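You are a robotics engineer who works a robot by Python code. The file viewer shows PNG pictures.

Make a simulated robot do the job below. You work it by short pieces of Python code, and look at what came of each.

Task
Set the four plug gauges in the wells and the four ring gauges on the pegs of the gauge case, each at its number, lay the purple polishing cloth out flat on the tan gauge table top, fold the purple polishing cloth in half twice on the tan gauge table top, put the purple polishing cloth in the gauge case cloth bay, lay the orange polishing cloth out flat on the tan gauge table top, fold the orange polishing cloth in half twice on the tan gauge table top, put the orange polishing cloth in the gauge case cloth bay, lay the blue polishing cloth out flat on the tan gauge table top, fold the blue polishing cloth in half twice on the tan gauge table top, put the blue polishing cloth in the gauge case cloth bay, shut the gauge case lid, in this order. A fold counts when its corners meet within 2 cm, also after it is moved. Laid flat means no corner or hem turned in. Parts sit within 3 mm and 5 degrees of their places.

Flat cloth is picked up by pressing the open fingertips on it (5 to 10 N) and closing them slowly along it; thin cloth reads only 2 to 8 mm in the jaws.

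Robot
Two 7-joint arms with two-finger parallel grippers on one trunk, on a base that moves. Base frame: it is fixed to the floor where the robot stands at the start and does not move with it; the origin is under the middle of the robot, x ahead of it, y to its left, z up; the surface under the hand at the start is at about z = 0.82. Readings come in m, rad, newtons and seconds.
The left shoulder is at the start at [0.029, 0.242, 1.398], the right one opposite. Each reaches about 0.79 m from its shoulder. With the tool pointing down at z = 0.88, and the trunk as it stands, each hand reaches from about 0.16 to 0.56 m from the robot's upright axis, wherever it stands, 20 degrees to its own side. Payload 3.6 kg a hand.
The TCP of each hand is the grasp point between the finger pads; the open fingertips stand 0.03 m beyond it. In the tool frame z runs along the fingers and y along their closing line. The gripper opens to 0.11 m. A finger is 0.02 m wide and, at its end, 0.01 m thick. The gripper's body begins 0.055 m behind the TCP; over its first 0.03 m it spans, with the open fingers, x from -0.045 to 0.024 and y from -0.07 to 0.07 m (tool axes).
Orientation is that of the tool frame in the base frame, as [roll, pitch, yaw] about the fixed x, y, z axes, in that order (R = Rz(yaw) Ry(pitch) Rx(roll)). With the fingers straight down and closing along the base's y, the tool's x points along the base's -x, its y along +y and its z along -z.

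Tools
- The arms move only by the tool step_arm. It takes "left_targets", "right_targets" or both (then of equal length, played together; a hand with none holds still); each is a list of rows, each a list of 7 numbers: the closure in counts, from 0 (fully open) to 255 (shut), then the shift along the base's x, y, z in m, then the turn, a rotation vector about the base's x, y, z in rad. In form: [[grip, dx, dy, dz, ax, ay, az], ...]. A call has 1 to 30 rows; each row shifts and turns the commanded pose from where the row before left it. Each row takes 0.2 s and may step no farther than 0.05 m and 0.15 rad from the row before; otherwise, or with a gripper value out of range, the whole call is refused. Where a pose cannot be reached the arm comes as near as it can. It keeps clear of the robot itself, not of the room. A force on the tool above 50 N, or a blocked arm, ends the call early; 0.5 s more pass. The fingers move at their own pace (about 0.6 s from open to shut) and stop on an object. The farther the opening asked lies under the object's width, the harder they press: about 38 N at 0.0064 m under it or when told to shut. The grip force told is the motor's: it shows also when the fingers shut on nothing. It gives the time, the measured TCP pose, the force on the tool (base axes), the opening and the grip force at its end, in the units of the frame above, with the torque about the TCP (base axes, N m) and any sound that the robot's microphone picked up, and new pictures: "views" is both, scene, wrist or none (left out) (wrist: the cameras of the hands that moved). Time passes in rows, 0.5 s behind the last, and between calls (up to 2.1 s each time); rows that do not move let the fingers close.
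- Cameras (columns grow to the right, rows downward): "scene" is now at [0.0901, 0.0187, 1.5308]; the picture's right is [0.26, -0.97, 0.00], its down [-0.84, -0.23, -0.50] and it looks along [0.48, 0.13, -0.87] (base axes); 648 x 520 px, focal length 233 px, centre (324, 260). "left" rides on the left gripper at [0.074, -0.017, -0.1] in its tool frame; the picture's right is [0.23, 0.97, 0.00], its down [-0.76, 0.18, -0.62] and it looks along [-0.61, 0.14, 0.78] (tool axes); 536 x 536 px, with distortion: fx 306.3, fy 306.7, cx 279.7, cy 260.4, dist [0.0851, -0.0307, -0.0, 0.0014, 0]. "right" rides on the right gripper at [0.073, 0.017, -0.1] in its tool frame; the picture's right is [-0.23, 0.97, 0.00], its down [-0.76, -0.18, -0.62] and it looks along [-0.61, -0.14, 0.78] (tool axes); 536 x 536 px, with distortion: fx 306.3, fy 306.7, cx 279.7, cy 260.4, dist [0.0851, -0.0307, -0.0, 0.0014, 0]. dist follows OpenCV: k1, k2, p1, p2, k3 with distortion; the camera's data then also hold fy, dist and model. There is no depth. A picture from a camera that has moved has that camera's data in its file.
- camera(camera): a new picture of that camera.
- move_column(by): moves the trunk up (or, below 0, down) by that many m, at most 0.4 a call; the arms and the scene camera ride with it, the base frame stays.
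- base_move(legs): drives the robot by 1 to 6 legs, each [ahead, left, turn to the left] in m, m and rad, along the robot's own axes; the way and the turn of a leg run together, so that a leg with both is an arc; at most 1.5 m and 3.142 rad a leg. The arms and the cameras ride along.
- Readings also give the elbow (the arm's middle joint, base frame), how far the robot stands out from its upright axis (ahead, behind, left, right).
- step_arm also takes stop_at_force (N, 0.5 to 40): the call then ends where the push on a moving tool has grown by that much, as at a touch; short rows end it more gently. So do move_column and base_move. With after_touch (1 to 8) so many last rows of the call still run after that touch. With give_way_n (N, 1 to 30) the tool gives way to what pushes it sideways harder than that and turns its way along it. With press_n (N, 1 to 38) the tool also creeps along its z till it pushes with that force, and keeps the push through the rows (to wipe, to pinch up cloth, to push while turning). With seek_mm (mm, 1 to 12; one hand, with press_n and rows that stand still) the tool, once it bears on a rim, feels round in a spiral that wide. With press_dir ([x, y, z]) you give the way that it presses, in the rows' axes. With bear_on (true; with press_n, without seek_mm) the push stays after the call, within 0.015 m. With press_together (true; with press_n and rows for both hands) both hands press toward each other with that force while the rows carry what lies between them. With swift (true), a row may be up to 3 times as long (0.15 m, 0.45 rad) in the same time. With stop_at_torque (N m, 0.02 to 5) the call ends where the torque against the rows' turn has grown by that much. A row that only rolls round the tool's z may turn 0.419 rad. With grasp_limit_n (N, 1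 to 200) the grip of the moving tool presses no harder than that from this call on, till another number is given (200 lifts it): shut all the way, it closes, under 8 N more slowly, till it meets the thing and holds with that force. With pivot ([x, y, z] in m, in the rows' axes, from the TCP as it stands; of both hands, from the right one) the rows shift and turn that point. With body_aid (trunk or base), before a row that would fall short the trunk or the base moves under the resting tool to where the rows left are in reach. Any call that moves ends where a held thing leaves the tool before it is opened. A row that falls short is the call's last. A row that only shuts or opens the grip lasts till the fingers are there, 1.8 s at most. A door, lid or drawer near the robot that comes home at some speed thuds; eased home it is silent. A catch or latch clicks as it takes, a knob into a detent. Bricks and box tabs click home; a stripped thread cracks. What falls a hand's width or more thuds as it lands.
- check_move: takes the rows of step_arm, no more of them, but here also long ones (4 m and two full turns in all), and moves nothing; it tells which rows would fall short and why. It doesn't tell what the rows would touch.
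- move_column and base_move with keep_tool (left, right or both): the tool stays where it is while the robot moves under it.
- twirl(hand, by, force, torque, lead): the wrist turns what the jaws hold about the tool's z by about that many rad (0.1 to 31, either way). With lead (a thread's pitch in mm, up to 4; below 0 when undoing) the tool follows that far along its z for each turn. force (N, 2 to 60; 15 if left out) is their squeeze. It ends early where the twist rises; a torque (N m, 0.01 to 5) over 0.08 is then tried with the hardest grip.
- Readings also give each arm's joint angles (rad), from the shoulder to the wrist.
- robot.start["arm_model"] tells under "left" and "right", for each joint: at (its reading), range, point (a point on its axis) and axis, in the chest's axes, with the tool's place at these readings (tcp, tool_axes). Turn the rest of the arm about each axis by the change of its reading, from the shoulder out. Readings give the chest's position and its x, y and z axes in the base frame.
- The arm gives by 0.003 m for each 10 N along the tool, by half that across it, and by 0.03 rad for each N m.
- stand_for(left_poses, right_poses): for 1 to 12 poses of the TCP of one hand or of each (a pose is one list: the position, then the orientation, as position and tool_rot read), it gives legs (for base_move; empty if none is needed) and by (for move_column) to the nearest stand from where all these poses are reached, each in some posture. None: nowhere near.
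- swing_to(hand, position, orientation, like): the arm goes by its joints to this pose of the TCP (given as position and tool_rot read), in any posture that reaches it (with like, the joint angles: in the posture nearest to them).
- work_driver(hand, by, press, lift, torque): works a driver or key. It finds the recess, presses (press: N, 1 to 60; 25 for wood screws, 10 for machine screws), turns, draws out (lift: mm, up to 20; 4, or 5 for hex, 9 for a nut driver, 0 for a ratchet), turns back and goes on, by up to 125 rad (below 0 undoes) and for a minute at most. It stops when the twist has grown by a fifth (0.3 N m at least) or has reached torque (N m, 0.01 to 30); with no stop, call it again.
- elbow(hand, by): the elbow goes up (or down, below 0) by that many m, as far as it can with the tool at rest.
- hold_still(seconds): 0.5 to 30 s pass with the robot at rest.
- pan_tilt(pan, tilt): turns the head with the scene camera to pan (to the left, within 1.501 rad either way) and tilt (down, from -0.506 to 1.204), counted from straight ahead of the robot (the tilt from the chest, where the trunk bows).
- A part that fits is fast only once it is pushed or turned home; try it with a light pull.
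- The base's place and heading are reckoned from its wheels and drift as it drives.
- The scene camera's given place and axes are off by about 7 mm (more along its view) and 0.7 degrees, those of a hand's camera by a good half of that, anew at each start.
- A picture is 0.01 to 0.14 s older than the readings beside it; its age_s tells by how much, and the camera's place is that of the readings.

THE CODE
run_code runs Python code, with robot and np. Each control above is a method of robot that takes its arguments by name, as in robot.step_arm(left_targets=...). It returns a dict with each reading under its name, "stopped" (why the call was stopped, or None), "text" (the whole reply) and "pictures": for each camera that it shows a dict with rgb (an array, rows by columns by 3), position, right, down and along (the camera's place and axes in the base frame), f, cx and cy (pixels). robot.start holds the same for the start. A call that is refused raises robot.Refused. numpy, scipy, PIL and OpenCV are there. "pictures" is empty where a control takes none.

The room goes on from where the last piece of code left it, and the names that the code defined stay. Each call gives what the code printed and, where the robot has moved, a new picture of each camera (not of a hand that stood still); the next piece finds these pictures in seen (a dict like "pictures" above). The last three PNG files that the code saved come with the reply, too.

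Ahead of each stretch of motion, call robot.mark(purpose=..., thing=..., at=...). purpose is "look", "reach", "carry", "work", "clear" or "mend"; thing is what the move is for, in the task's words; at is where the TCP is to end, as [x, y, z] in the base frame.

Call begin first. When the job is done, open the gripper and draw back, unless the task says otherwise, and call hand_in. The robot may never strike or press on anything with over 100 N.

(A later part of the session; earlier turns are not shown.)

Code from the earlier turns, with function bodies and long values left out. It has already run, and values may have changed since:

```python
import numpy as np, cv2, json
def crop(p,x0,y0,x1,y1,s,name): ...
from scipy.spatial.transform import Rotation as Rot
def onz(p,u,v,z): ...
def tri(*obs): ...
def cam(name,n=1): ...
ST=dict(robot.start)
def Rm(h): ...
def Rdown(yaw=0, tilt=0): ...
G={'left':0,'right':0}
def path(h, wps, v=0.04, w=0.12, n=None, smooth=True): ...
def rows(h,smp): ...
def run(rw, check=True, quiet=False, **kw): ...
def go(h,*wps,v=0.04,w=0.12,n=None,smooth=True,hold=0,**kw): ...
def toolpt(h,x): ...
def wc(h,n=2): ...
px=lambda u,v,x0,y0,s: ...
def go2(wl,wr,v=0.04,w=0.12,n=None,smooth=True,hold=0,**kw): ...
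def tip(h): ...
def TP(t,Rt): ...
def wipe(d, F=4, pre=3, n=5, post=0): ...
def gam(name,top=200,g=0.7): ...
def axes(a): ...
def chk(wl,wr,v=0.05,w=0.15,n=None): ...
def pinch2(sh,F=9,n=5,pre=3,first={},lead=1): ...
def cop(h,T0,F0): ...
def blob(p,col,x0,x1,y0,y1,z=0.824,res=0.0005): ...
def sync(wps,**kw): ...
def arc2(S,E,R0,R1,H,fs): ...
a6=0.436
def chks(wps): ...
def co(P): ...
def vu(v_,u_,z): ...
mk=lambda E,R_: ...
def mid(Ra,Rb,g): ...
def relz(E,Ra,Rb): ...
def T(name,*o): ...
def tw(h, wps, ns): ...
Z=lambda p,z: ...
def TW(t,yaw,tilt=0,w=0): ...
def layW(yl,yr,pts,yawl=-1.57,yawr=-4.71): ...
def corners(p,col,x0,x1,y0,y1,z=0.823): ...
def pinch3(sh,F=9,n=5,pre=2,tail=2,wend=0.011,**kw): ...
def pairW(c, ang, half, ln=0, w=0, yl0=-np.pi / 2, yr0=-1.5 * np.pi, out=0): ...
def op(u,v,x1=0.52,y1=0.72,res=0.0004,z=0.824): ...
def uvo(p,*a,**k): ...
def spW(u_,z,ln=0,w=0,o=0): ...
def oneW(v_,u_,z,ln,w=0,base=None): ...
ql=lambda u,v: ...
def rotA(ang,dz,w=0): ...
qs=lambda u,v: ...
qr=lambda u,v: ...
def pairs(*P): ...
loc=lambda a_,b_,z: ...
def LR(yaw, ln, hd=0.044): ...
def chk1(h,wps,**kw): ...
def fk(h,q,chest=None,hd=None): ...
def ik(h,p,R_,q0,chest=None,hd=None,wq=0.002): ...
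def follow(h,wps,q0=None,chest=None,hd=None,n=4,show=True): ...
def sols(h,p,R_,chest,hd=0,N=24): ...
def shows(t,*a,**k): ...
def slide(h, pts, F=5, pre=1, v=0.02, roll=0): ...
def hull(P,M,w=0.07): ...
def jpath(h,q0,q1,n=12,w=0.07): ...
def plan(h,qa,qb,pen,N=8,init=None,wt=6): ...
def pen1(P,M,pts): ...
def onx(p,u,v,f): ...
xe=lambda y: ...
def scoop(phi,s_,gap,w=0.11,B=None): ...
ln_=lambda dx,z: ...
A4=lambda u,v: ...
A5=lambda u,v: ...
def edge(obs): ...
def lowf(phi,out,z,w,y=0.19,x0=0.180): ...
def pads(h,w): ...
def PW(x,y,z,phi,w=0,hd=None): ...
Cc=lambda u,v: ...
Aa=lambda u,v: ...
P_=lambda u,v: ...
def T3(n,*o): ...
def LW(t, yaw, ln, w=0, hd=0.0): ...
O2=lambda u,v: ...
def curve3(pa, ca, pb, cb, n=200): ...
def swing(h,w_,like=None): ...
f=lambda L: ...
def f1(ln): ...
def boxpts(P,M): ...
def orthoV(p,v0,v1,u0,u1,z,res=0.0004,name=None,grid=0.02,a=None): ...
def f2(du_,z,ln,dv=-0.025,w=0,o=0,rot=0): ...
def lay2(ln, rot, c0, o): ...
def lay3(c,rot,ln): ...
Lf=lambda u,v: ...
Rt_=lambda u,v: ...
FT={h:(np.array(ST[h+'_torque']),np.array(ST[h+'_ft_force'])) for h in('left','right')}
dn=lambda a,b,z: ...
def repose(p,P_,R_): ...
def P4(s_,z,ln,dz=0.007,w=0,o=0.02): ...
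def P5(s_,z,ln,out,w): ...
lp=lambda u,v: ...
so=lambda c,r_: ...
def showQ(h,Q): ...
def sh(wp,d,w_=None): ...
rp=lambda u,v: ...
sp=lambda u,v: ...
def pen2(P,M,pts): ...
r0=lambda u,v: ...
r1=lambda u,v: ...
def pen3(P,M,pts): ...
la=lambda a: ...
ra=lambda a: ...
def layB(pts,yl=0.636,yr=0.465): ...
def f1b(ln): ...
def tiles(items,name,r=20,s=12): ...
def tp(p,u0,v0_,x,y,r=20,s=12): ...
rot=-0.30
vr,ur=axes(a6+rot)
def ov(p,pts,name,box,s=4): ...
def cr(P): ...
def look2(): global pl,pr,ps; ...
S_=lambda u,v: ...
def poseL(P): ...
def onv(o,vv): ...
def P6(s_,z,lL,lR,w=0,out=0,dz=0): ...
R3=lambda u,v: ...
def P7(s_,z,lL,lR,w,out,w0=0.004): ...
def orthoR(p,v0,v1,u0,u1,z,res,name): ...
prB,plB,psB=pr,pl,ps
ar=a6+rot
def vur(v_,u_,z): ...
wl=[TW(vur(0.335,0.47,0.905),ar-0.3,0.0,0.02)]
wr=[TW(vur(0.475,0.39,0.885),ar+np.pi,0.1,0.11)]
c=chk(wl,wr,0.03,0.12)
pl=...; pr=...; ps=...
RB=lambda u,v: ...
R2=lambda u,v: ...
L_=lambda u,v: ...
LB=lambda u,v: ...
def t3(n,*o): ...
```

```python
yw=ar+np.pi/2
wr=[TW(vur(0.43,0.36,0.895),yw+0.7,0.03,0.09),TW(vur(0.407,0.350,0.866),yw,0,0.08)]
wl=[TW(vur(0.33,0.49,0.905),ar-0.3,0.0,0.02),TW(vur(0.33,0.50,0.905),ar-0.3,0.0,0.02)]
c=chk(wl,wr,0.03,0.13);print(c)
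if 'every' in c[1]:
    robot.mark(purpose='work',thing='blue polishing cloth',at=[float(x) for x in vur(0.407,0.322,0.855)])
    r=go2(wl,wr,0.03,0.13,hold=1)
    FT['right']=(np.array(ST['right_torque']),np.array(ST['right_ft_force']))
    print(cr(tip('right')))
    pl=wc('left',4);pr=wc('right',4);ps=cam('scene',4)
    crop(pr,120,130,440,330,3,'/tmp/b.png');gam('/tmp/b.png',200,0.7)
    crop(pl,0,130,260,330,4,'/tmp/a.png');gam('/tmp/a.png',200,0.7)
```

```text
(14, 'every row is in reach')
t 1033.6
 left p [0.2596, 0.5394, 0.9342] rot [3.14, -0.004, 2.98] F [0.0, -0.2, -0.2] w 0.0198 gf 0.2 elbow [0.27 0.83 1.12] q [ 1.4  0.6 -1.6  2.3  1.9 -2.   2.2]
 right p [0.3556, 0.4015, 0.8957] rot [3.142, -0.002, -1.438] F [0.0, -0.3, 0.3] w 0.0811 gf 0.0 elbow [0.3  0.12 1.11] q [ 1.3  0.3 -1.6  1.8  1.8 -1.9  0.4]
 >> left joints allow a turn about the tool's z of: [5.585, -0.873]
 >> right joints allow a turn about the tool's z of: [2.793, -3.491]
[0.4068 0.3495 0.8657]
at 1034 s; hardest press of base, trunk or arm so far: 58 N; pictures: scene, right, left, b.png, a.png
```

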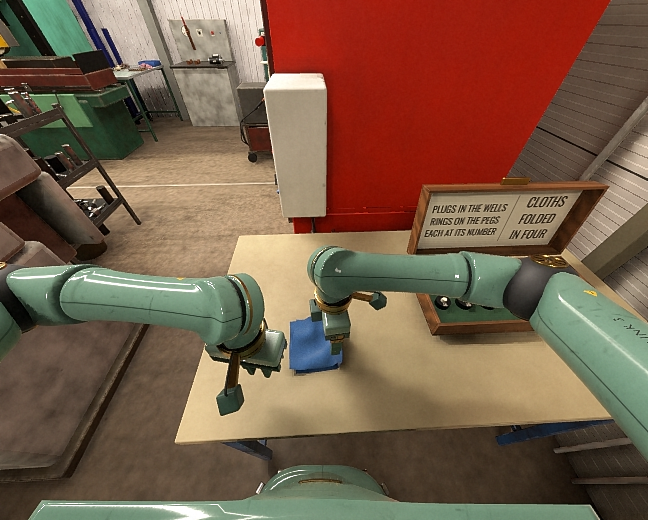

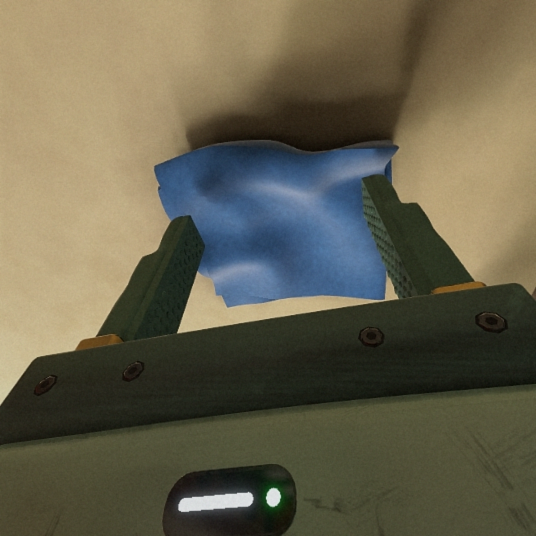

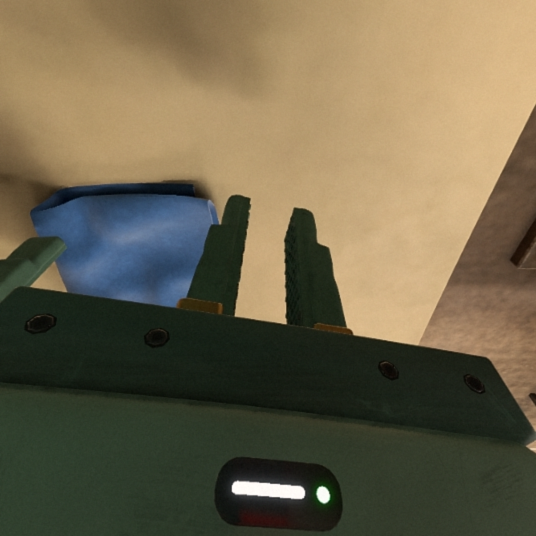

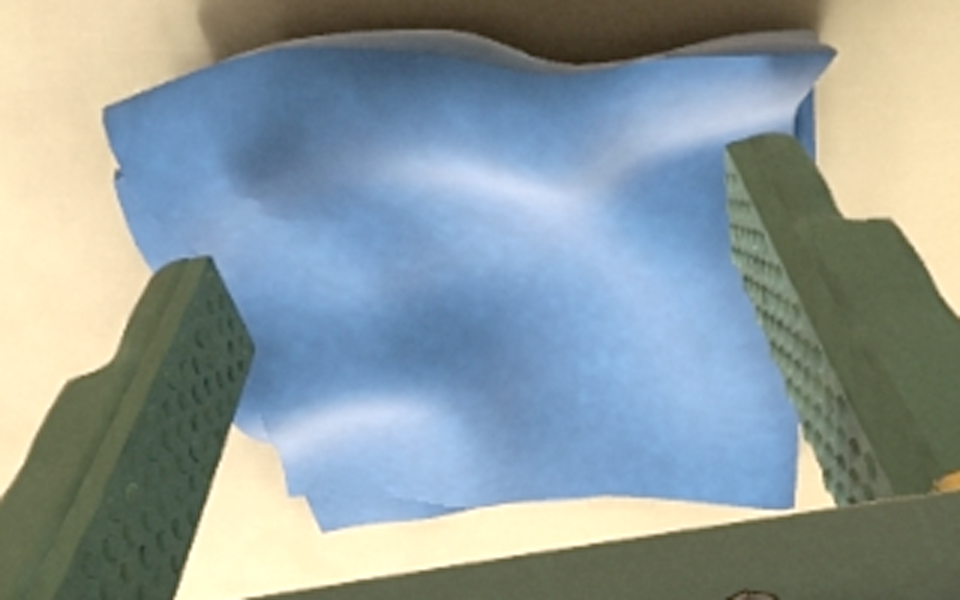

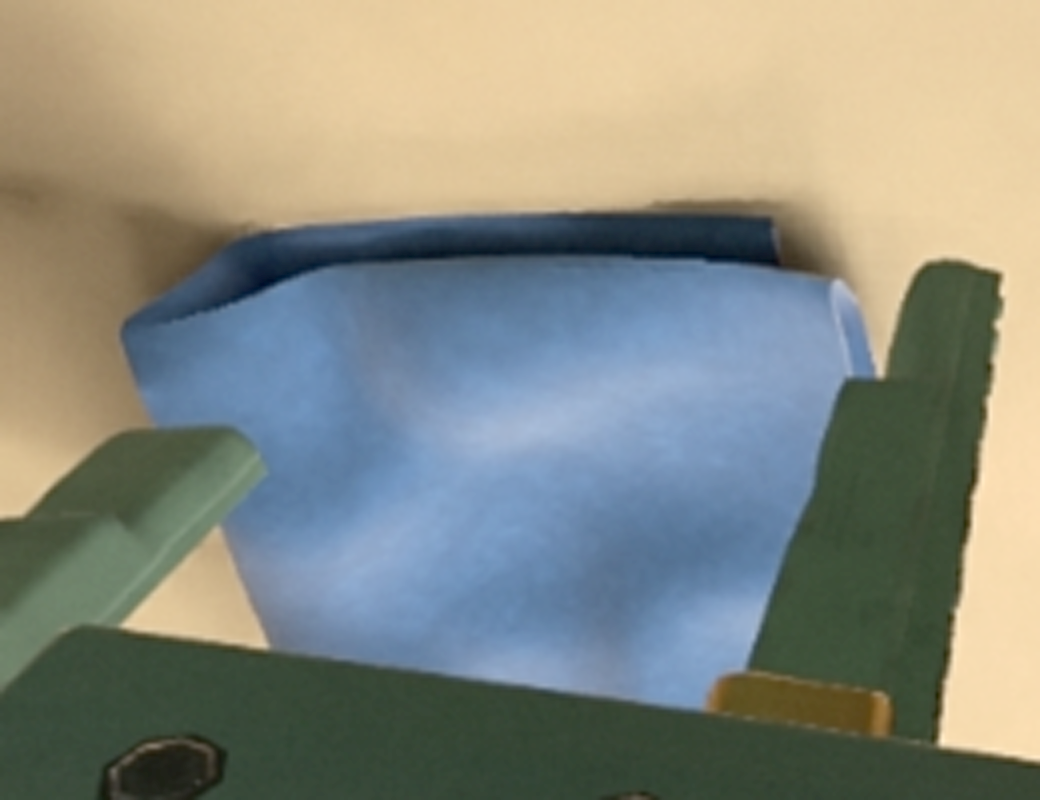

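```python
wr=[TW(vur(0.407,0.344,0.855),yw,0,0.08),TW(vur(0.407,0.331,0.843),yw,0,0.08),TW(vur(0.407,0.321,0.829),yw,0,0.08)]
r=sync({'right':tw('right',wr,(1,3,3))},quiet=True)
r=run({'right':[[G['right'],0,0,0,0,0,0]]*2},press_n=6)
print(cr(tip('right')),cop('right',*FT['right']))
def look3():
    global pl,pr,ps
    pl=wc('left',4);pr=wc('right',4);ps=cam('scene',4)
    crop(pr,120,150,440,350,3,'/tmp/b.png');gam('/tmp/b.png',200,0.7)
    crop(pl,0,130,260,330,4,'/tmp/a.png');gam('/tmp/a.png',200,0.7)
    crop(ps,250,280,390,420,6,'/tmp/d.png')
look3()
```

```text
t 1036.2
 left p [0.2595, 0.5394, 0.9343] rot [3.138, -0.004, 2.98] F [0.4, -0.1, 0.0] w 0.0198 gf 0.1 elbow [0.27 0.83 1.12] q [ 1.4  0.6 -1.6  2.3  1.9 -2.   2.2]
 right p [0.3603, 0.3732, 0.8565] rot [3.142, 0.0, -1.43] F [0.3, -0.5, 5.9] w 0.0790 gf 0.0 elbow [0.29 0.09 1.08] q [ 1.3  0.4 -1.6  1.8  1.7 -1.8  0.3]
 >> right joints allow a turn about the tool's z of: [2.793, -3.316]
[0.4076 0.3209 0.8265] (array([-0.0053,  0.0045]), array([ 0.2, -0.3, -5.6]))
at 1036 s; hardest press of base, trunk or arm so far: 58 N; pictures: scene, right, b.png, a.png, d.png
```

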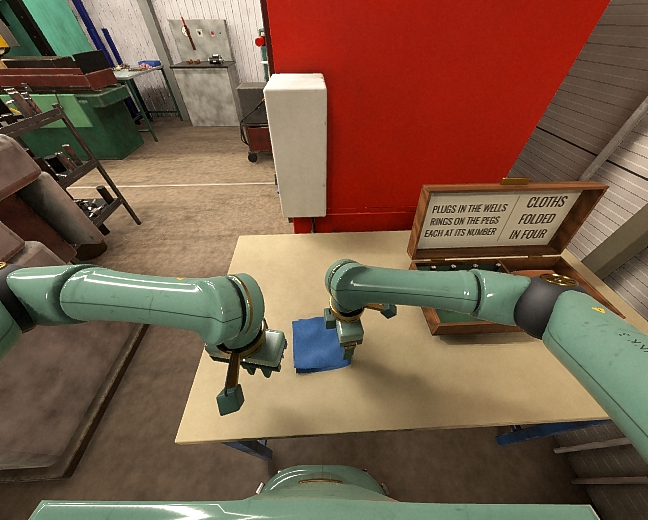

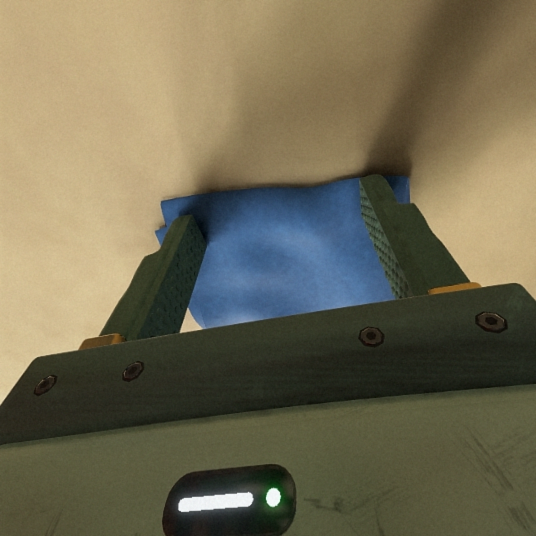

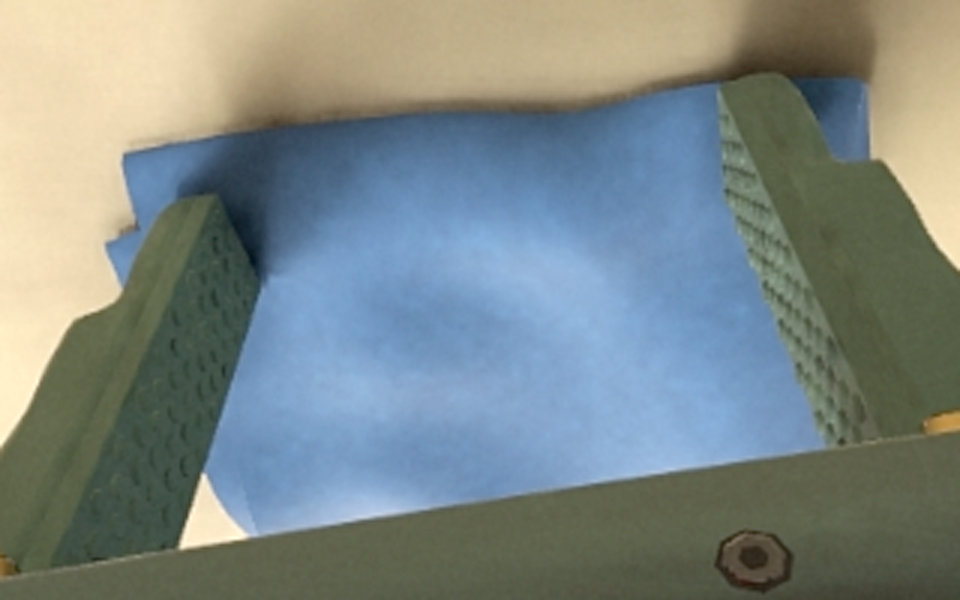

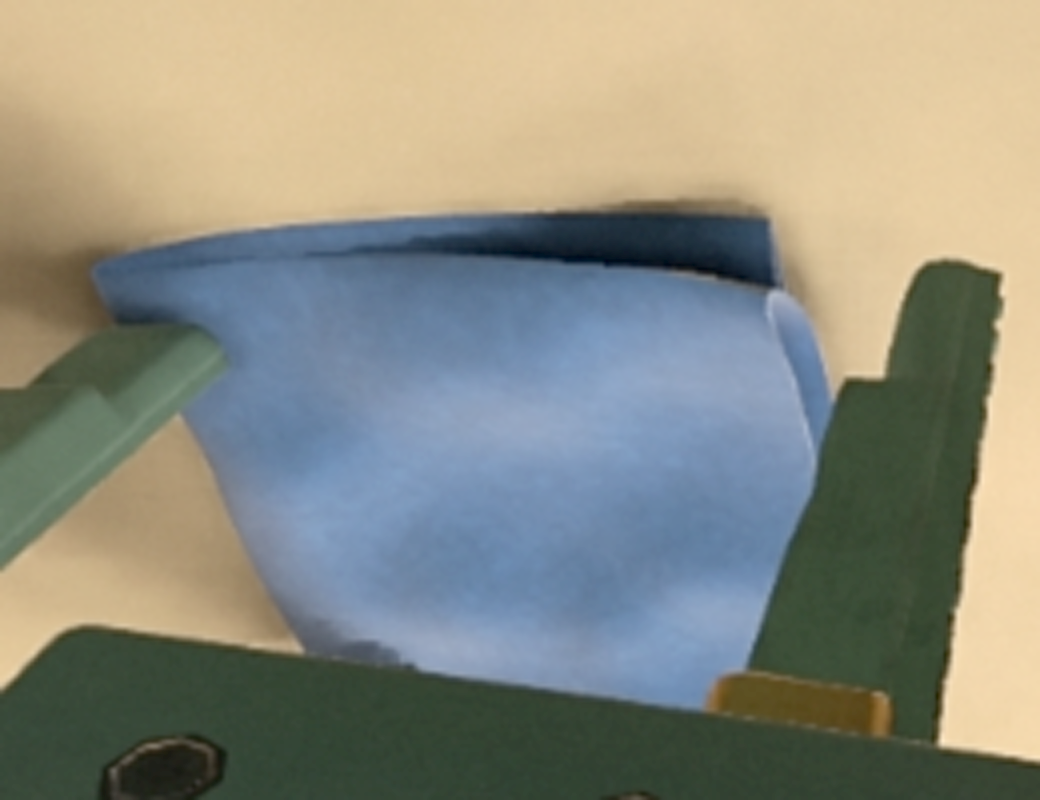

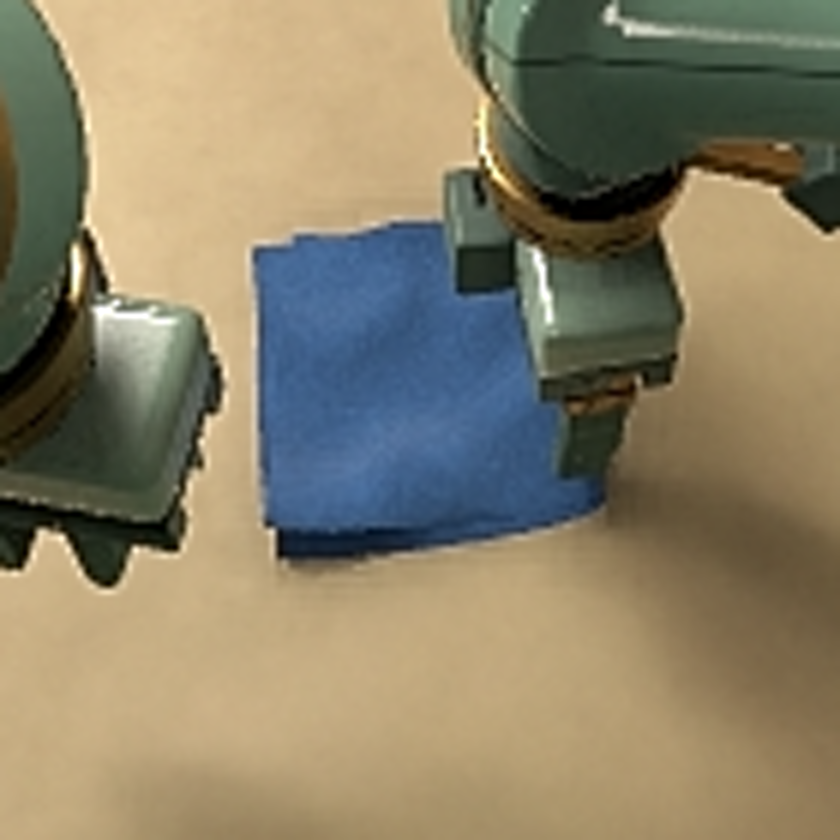

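```python
def LWr(t,yaw,ln,w):  # lean toward +ur by ln
    R_=Rot.from_rotvec(-vr*ln)*Rdown(yaw);return (TP(t,R_),R_,w)
print(LWr(vur(0.47,0.46,0.88),0,0.2,0)[0]@ur)
wl=[LWr(vur(0.41,0.50,0.90),ar-1.6,0.05,0.02),LWr(vur(0.475,0.465,0.875),ar-np.pi+0.15,0.15,0.02)]
sm=path('left',wl,0.04,0.14);c=robot.check_move(left_targets=rows('left',sm))['text'];print(len(sm),c)
if 'every' in c:
    robot.mark(purpose='mend',thing='blue polishing cloth',at=[float(x) for x in wl[-1][0]])
    r=go('left',*wl,v=0.04,w=0.14,hold=1)
    FT['left']=(np.array(ST['left_torque']),np.array(ST['left_ft_force']))
    pl=wc('left',4)
    crop(pl,230,130,490,330,4,'/tmp/a.png');gam('/tmp/a.png',220,0.8)
    orthoR(pl,0.32,0.50,0.28,0.48,0.824,0.0002,'/tmp/b.png');gam('/tmp/b.png',220,0.8)
```

```text
0.4659600799238518
21 every row is in reach
t 1041.1
 left p [0.4076, 0.53, 0.9043] rot [3.0, 0.026, 0.279] F [-0.4, 0.0, -0.5] w 0.0198 gf 0.1 elbow [0.25 0.8  1.04] q [ 1.   0.5 -1.1  1.8  1.8 -2.  -1.1]
 right p [0.3603, 0.3733, 0.8566] rot [3.142, 0.0, -1.43] F [-0.1, -0.9, 5.0] w 0.0790 gf 0.0 elbow [0.29 0.1  1.08] q [ 1.3  0.4 -1.6  1.8  1.7 -1.8  0.3]
 >> left joints allow a turn about the tool's z of: [1.92, -4.189]
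at 1041 s; hardest press of base, trunk or arm so far: 58 N; pictures: scene, left, a.png, b.png
```

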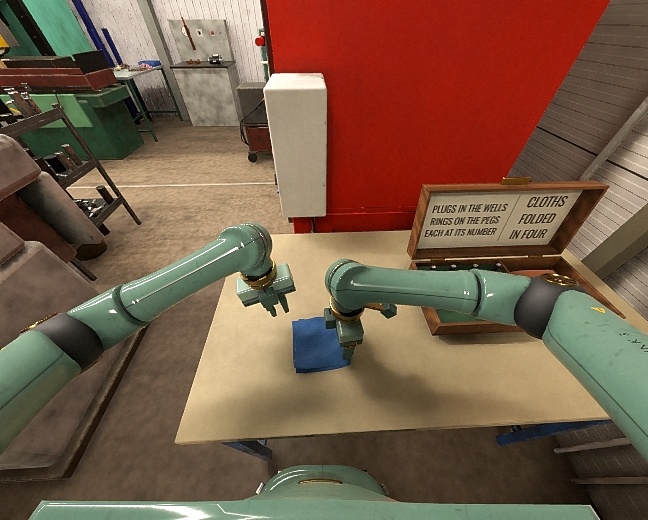

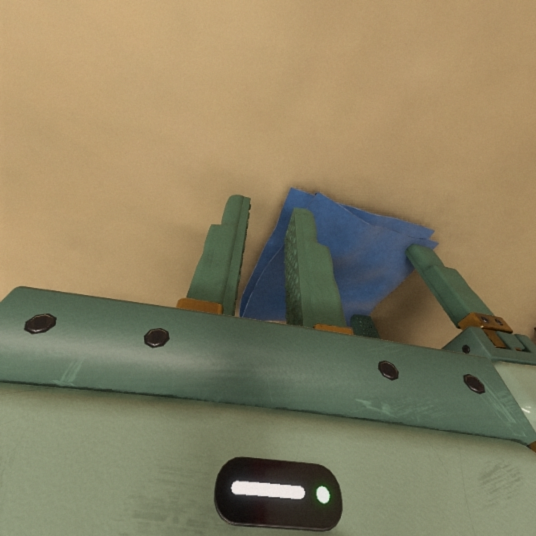

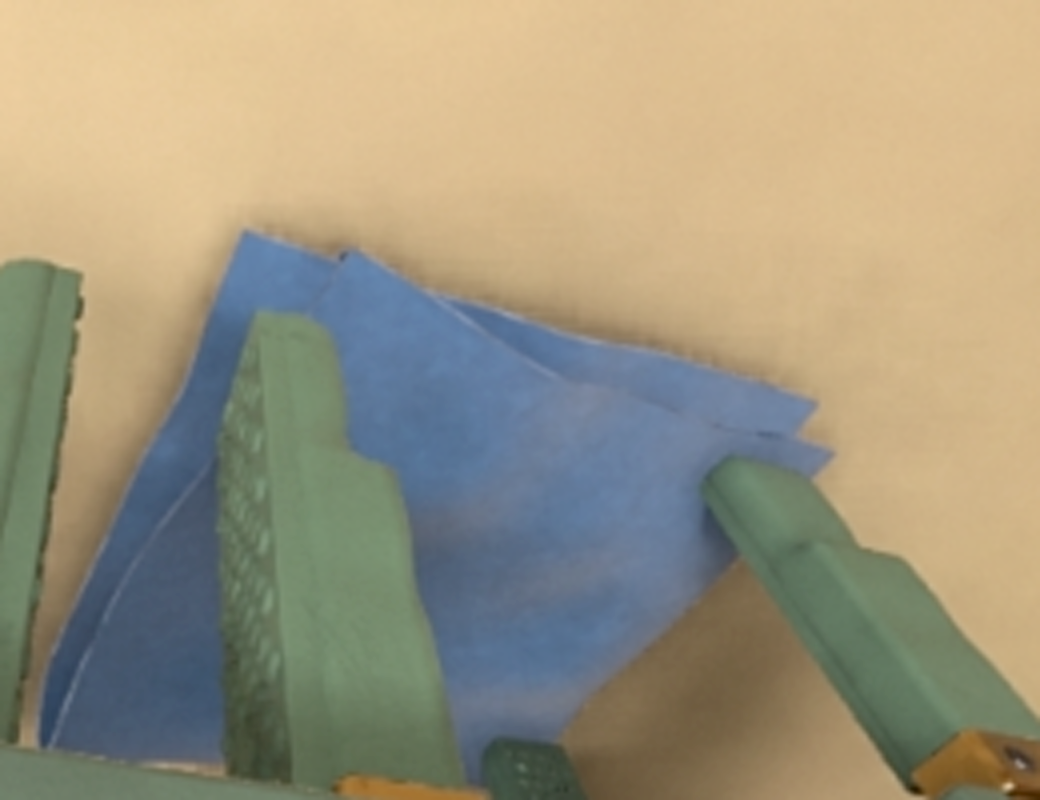

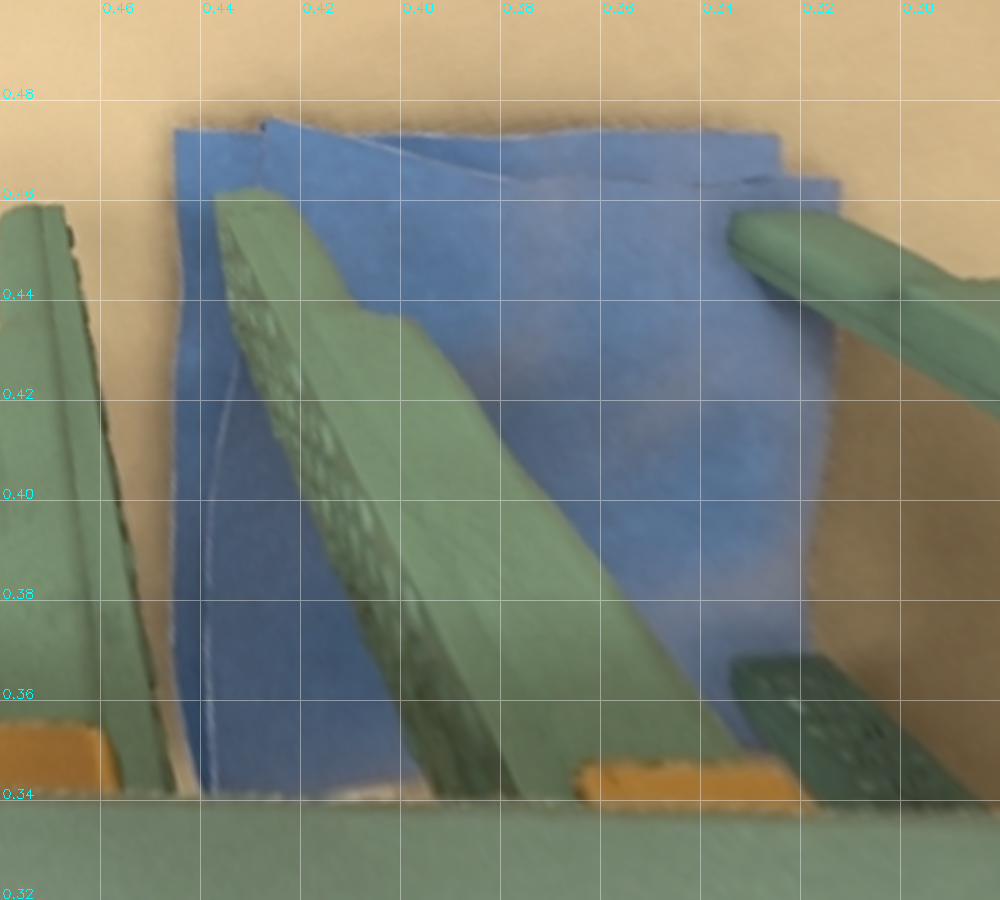

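```python
yl=ar-np.pi
wl=[LWr(vur(0.464,0.449,0.845),yl,0.03,0.002),LWr(vur(0.462,0.4445,0.8275),yl,0.0,0.0)]
S={'left':tw('left',wl,(3,3))};c=chks(S);print(c)
if 'every' in c:
    robot.mark(purpose='mend',thing='blue polishing cloth',at=[float(x) for x in wl[-1][0]])
    r=sync(S,quiet=True)
    r=run({'left':[[G['left'],0,0,0,0,0,0]]*3},press_n=8,bear_on=True)
    print(cr(tip('left')),cop('left',*FT['left']))
    pl=wc('left',4);pr=wc('right',4)
    crop(pl,230,130,490,330,4,'/tmp/a.png');gam('/tmp/a.png',220,0.8)
    orthoR(pl,0.32,0.50,0.28,0.48,0.824,0.0002,'/tmp/b.png');gam('/tmp/b.png',220,0.8)
    orthoR(pr,0.32,0.50,0.28,0.48,0.825,0.0002,'/tmp/c.png');gam('/tmp/c.png',220,0.8)
```

```text
every row is in reach
t 1043.4
 left p [0.3974, 0.5032, 0.8541] rot [3.135, 0.002, 0.134] F [-1.0, 1.3, 8.9] w 0.0000 gf 29.4 elbow [0.25 0.75 1.03] q [ 1.   0.4 -1.2  1.7  1.6 -2.1 -1.2]
 right p [0.3602, 0.3732, 0.8567] rot [3.142, 0.0, -1.43] F [0.4, -0.5, 4.4] w 0.0790 gf 0.0 elbow [0.29 0.1  1.08] q [ 1.3  0.4 -1.6  1.8  1.7 -1.8  0.3]
 >> left joints allow a turn about the tool's z of: [1.745, -4.189]
[0.4619 0.4445 0.8241] (array([-0.003 ,  0.0132]), array([-0.4, -1.3, -9.4]))
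at 1043 s; hardest press of base, trunk or arm so far: 58 N; pictures: scene, left, a.png, b.png, c.png
```

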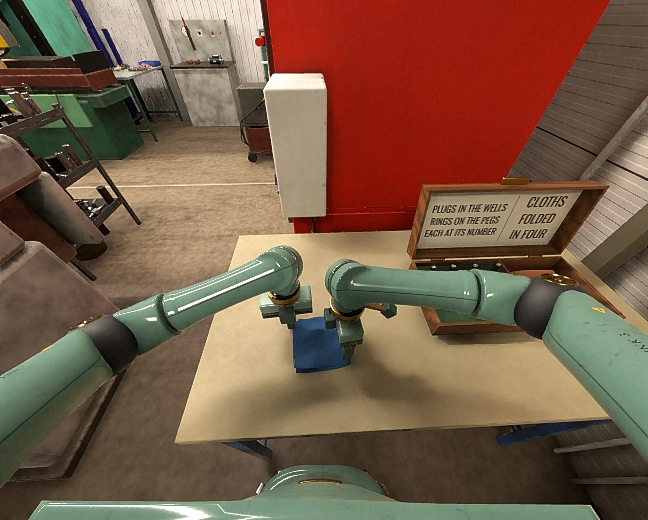

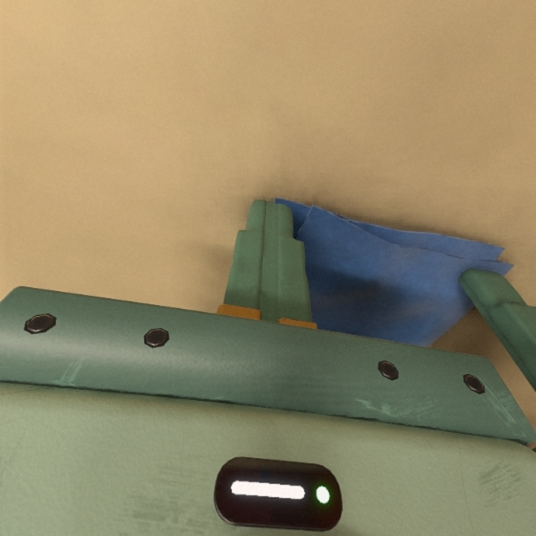

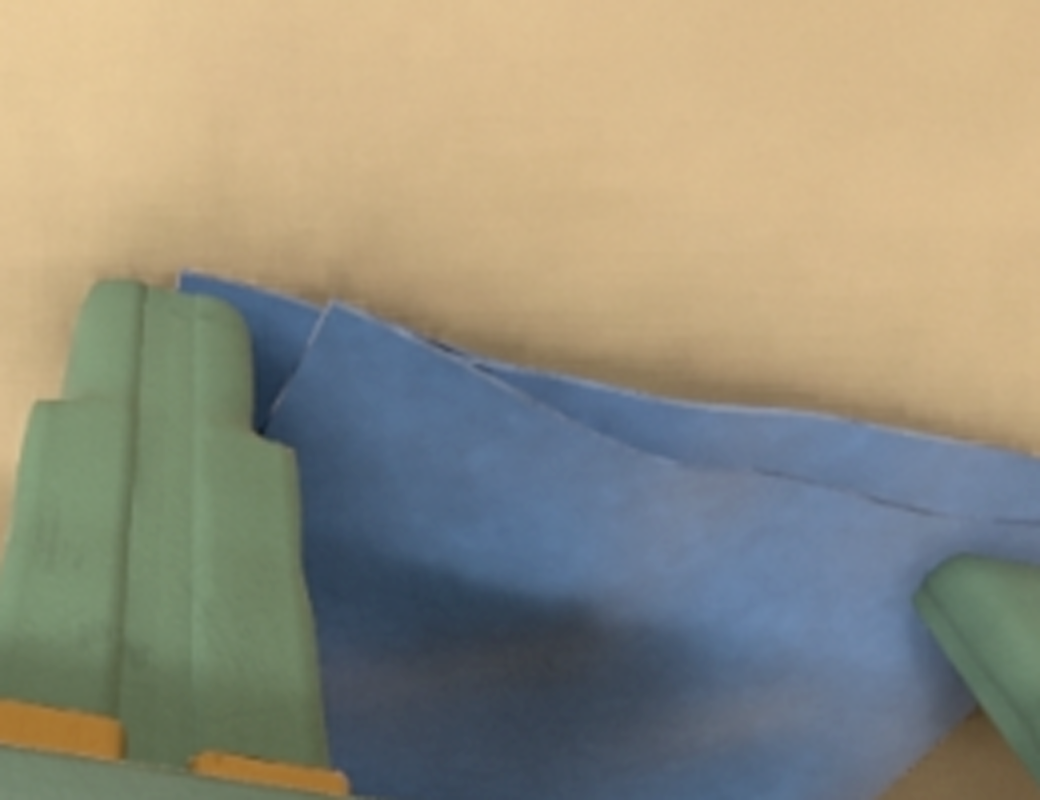

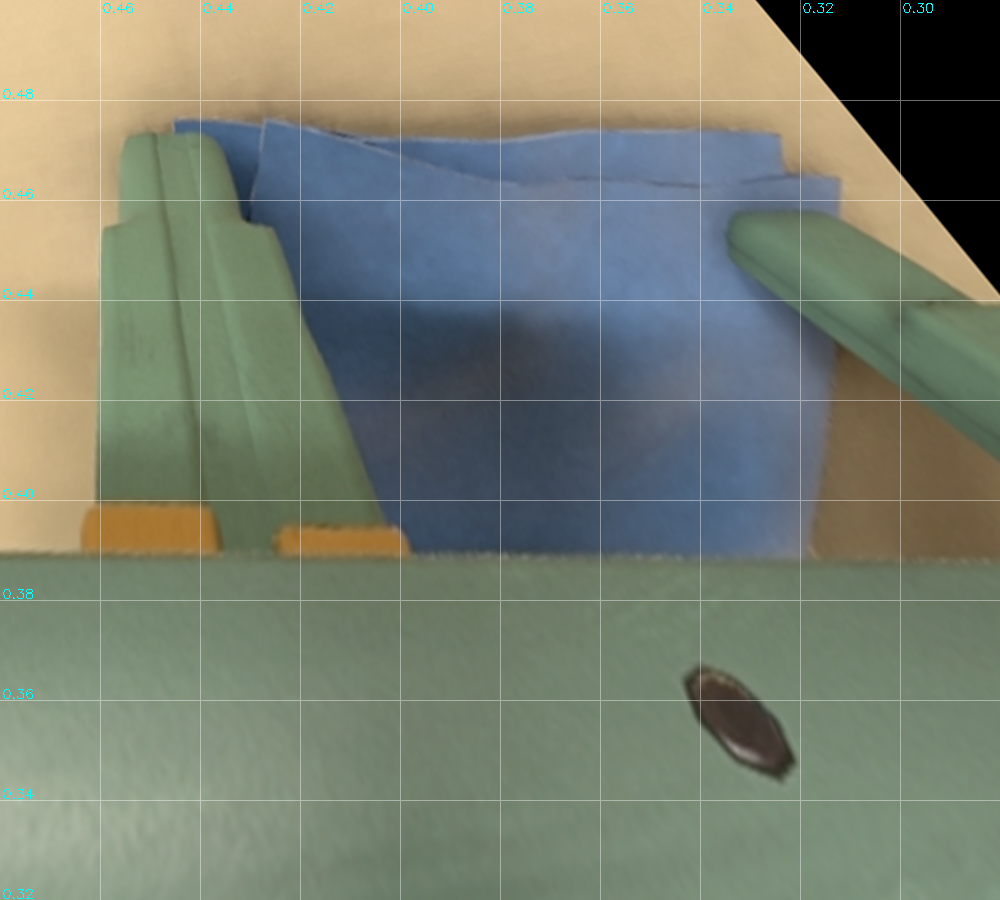

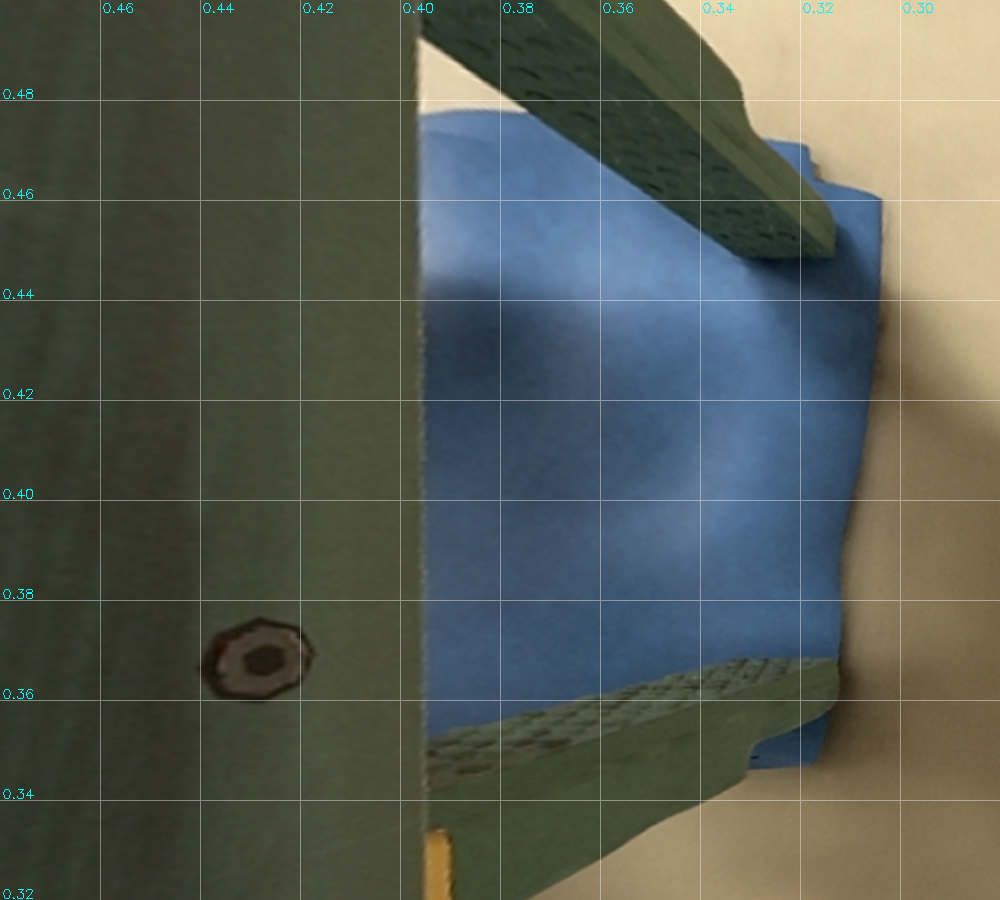

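```python
R0=Rm('right');ft=toolpt('right',[0,-0.044,0.03]);print(cr(ft))
R1=R0*Rot.from_rotvec([-0.06,0,0])
def FP(f,R_,w): return (np.array(f)-R_.apply([0,-0.044,0.03]),R_,w)
wr=[FP(ft+[0,0,0.005],R0*Rot.from_rotvec([-0.03,0,0]),0.08),FP(ft-ur*0.0135-vr*0.002+[0,0,0.004],R1,0.08),FP(ft-ur*0.0135-vr*0.002+[0,0,-0.001],R1,0.08)]
S={'right':[(p,R_,w_) for p,R_,w_ in tw('right',wr,(1,2,1))]};c=chks(S);print(c)
if 'every' in c:
    robot.mark(purpose='mend',thing='blue polishing cloth',at=[float(x) for x in wr[-1][0]])
    r=sync(S,quiet=True)
    r=run({'right':[[G['right'],0,0,0,0,0,0]]*2},press_n=4)
    print(cr(toolpt('right',[0,-0.044,0.03])),cop('right',*FT['right']))
    def look4():
        global pl,pr
        pl=wc('left',4);pr=wc('right',4)
        orthoR(pl,0.36,0.50,0.28,0.48,0.824,0.0002,'/tmp/b.png');gam('/tmp/b.png',220,0.8)
        orthoR(pr,0.32,0.50,0.28,0.42,0.825,0.0002,'/tmp/c.png');gam('/tmp/c.png',220,0.8)
    look4()
```

```text
[0.4515 0.3211 0.8267]
every row is in reach
t 1045.4
 left p [0.3973, 0.503, 0.8541] rot [3.135, 0.002, 0.134] F [0.0, 1.7, 8.3] w 0.0000 gf 29.7 elbow [0.25 0.75 1.03] q [ 1.   0.4 -1.2  1.7  1.6 -2.1 -1.2]
 right p [0.3618, 0.3599, 0.8579] rot [3.089, 0.0, -1.427] F [-1.2, -0.8, 4.0] w 0.0788 gf 0.0 elbow [0.29 0.09 1.09] q [ 1.3  0.4 -1.6  1.7  1.8 -1.8  0.2]
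 >> right joints allow a turn about the tool's z of: [2.793, -3.316]
[0.4496 0.3079 0.8256] (array([-0.0064, -0.0654]), array([ 0.3,  1.5, -3.6]))
at 1045 s; hardest press of base, trunk or arm so far: 58 N; pictures: scene, right, b.png, c.png
```

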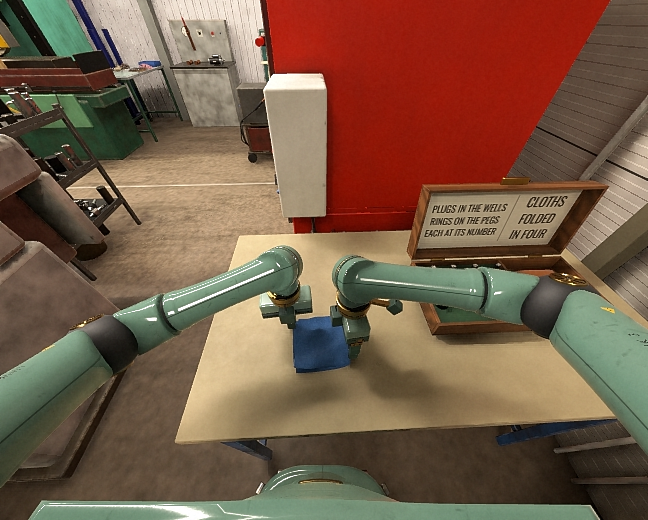

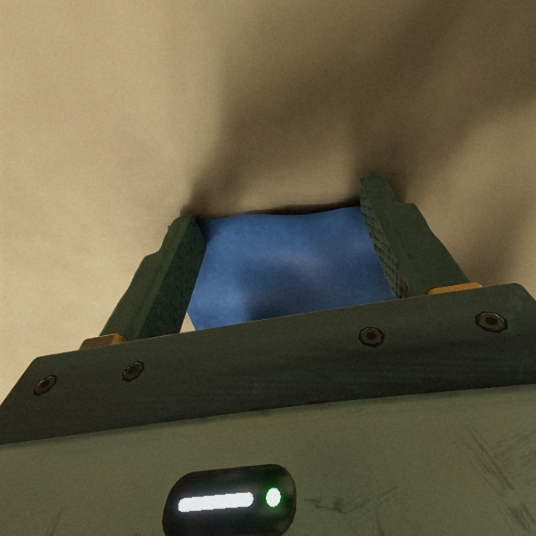

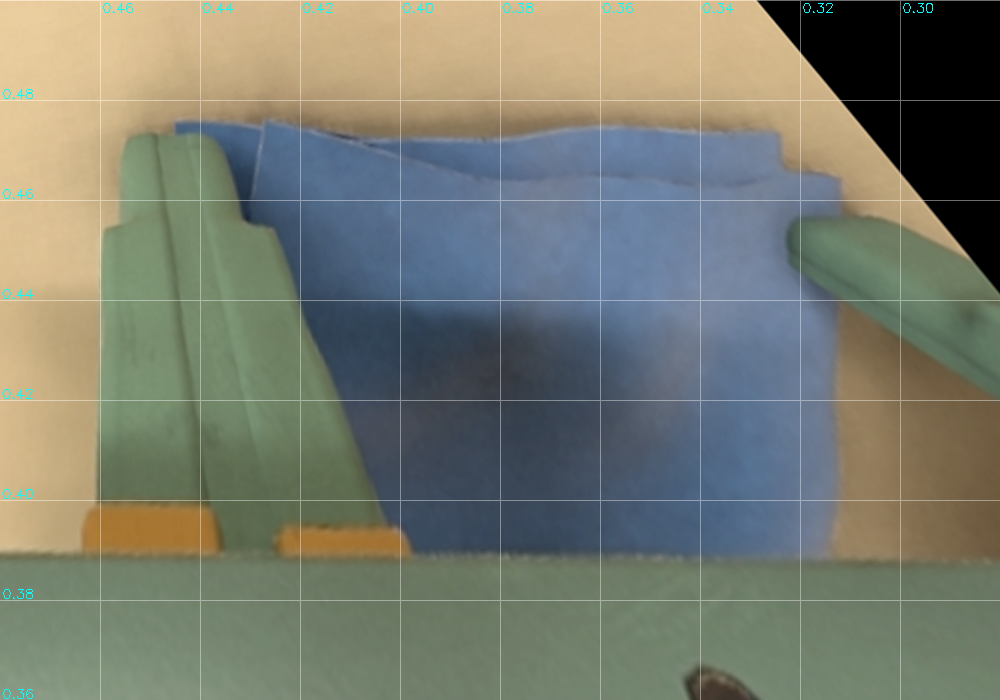

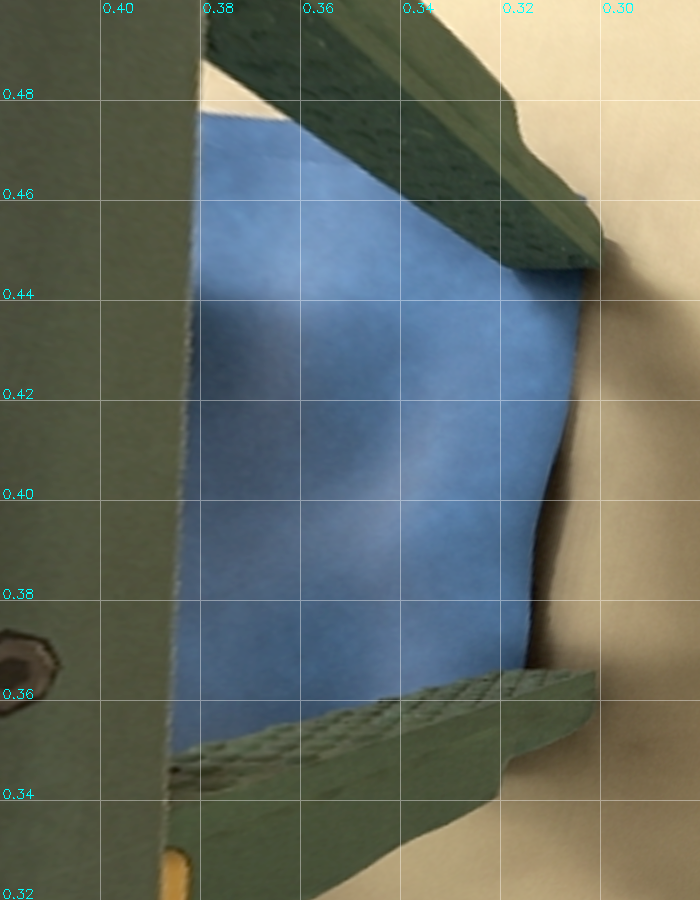

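```python
d=vr*0.013+ur*0.009
r=wipe({'right':(d[0],d[1])},F=4,pre=0,n=5)
print(cr(toolpt('right',[0,-0.044,0.03])),cop('right',*FT['right']))
look4()
ps=cam('scene',4);crop(ps,250,280,390,420,6,'/tmp/d.png')
```

```text
t 1046.8
 left p [0.3973, 0.5031, 0.8541] rot [3.135, 0.002, 0.134] F [-0.3, 1.4, 8.6] w 0.0000 gf 29.5 elbow [0.25 0.75 1.03] q [ 1.   0.4 -1.2  1.7  1.6 -2.1 -1.2]
 right p [0.373, 0.3701, 0.8582] rot [3.086, -0.002, -1.428] F [-1.6, -0.4, 3.9] w 0.0788 gf 0.1 elbow [0.29 0.1  1.09] q [ 1.3  0.4 -1.6  1.7  1.8 -1.8  0.2]
 >> right joints allow a turn about the tool's z of: [2.967, -3.142]
[0.462  0.3163 0.8258] (array([ 0.0043, -0.0783]), array([-0.1,  1.8, -3.5]))
at 1047 s; hardest press of base, trunk or arm so far: 58 N; pictures: scene, right, b.png, c.png, d.png
```

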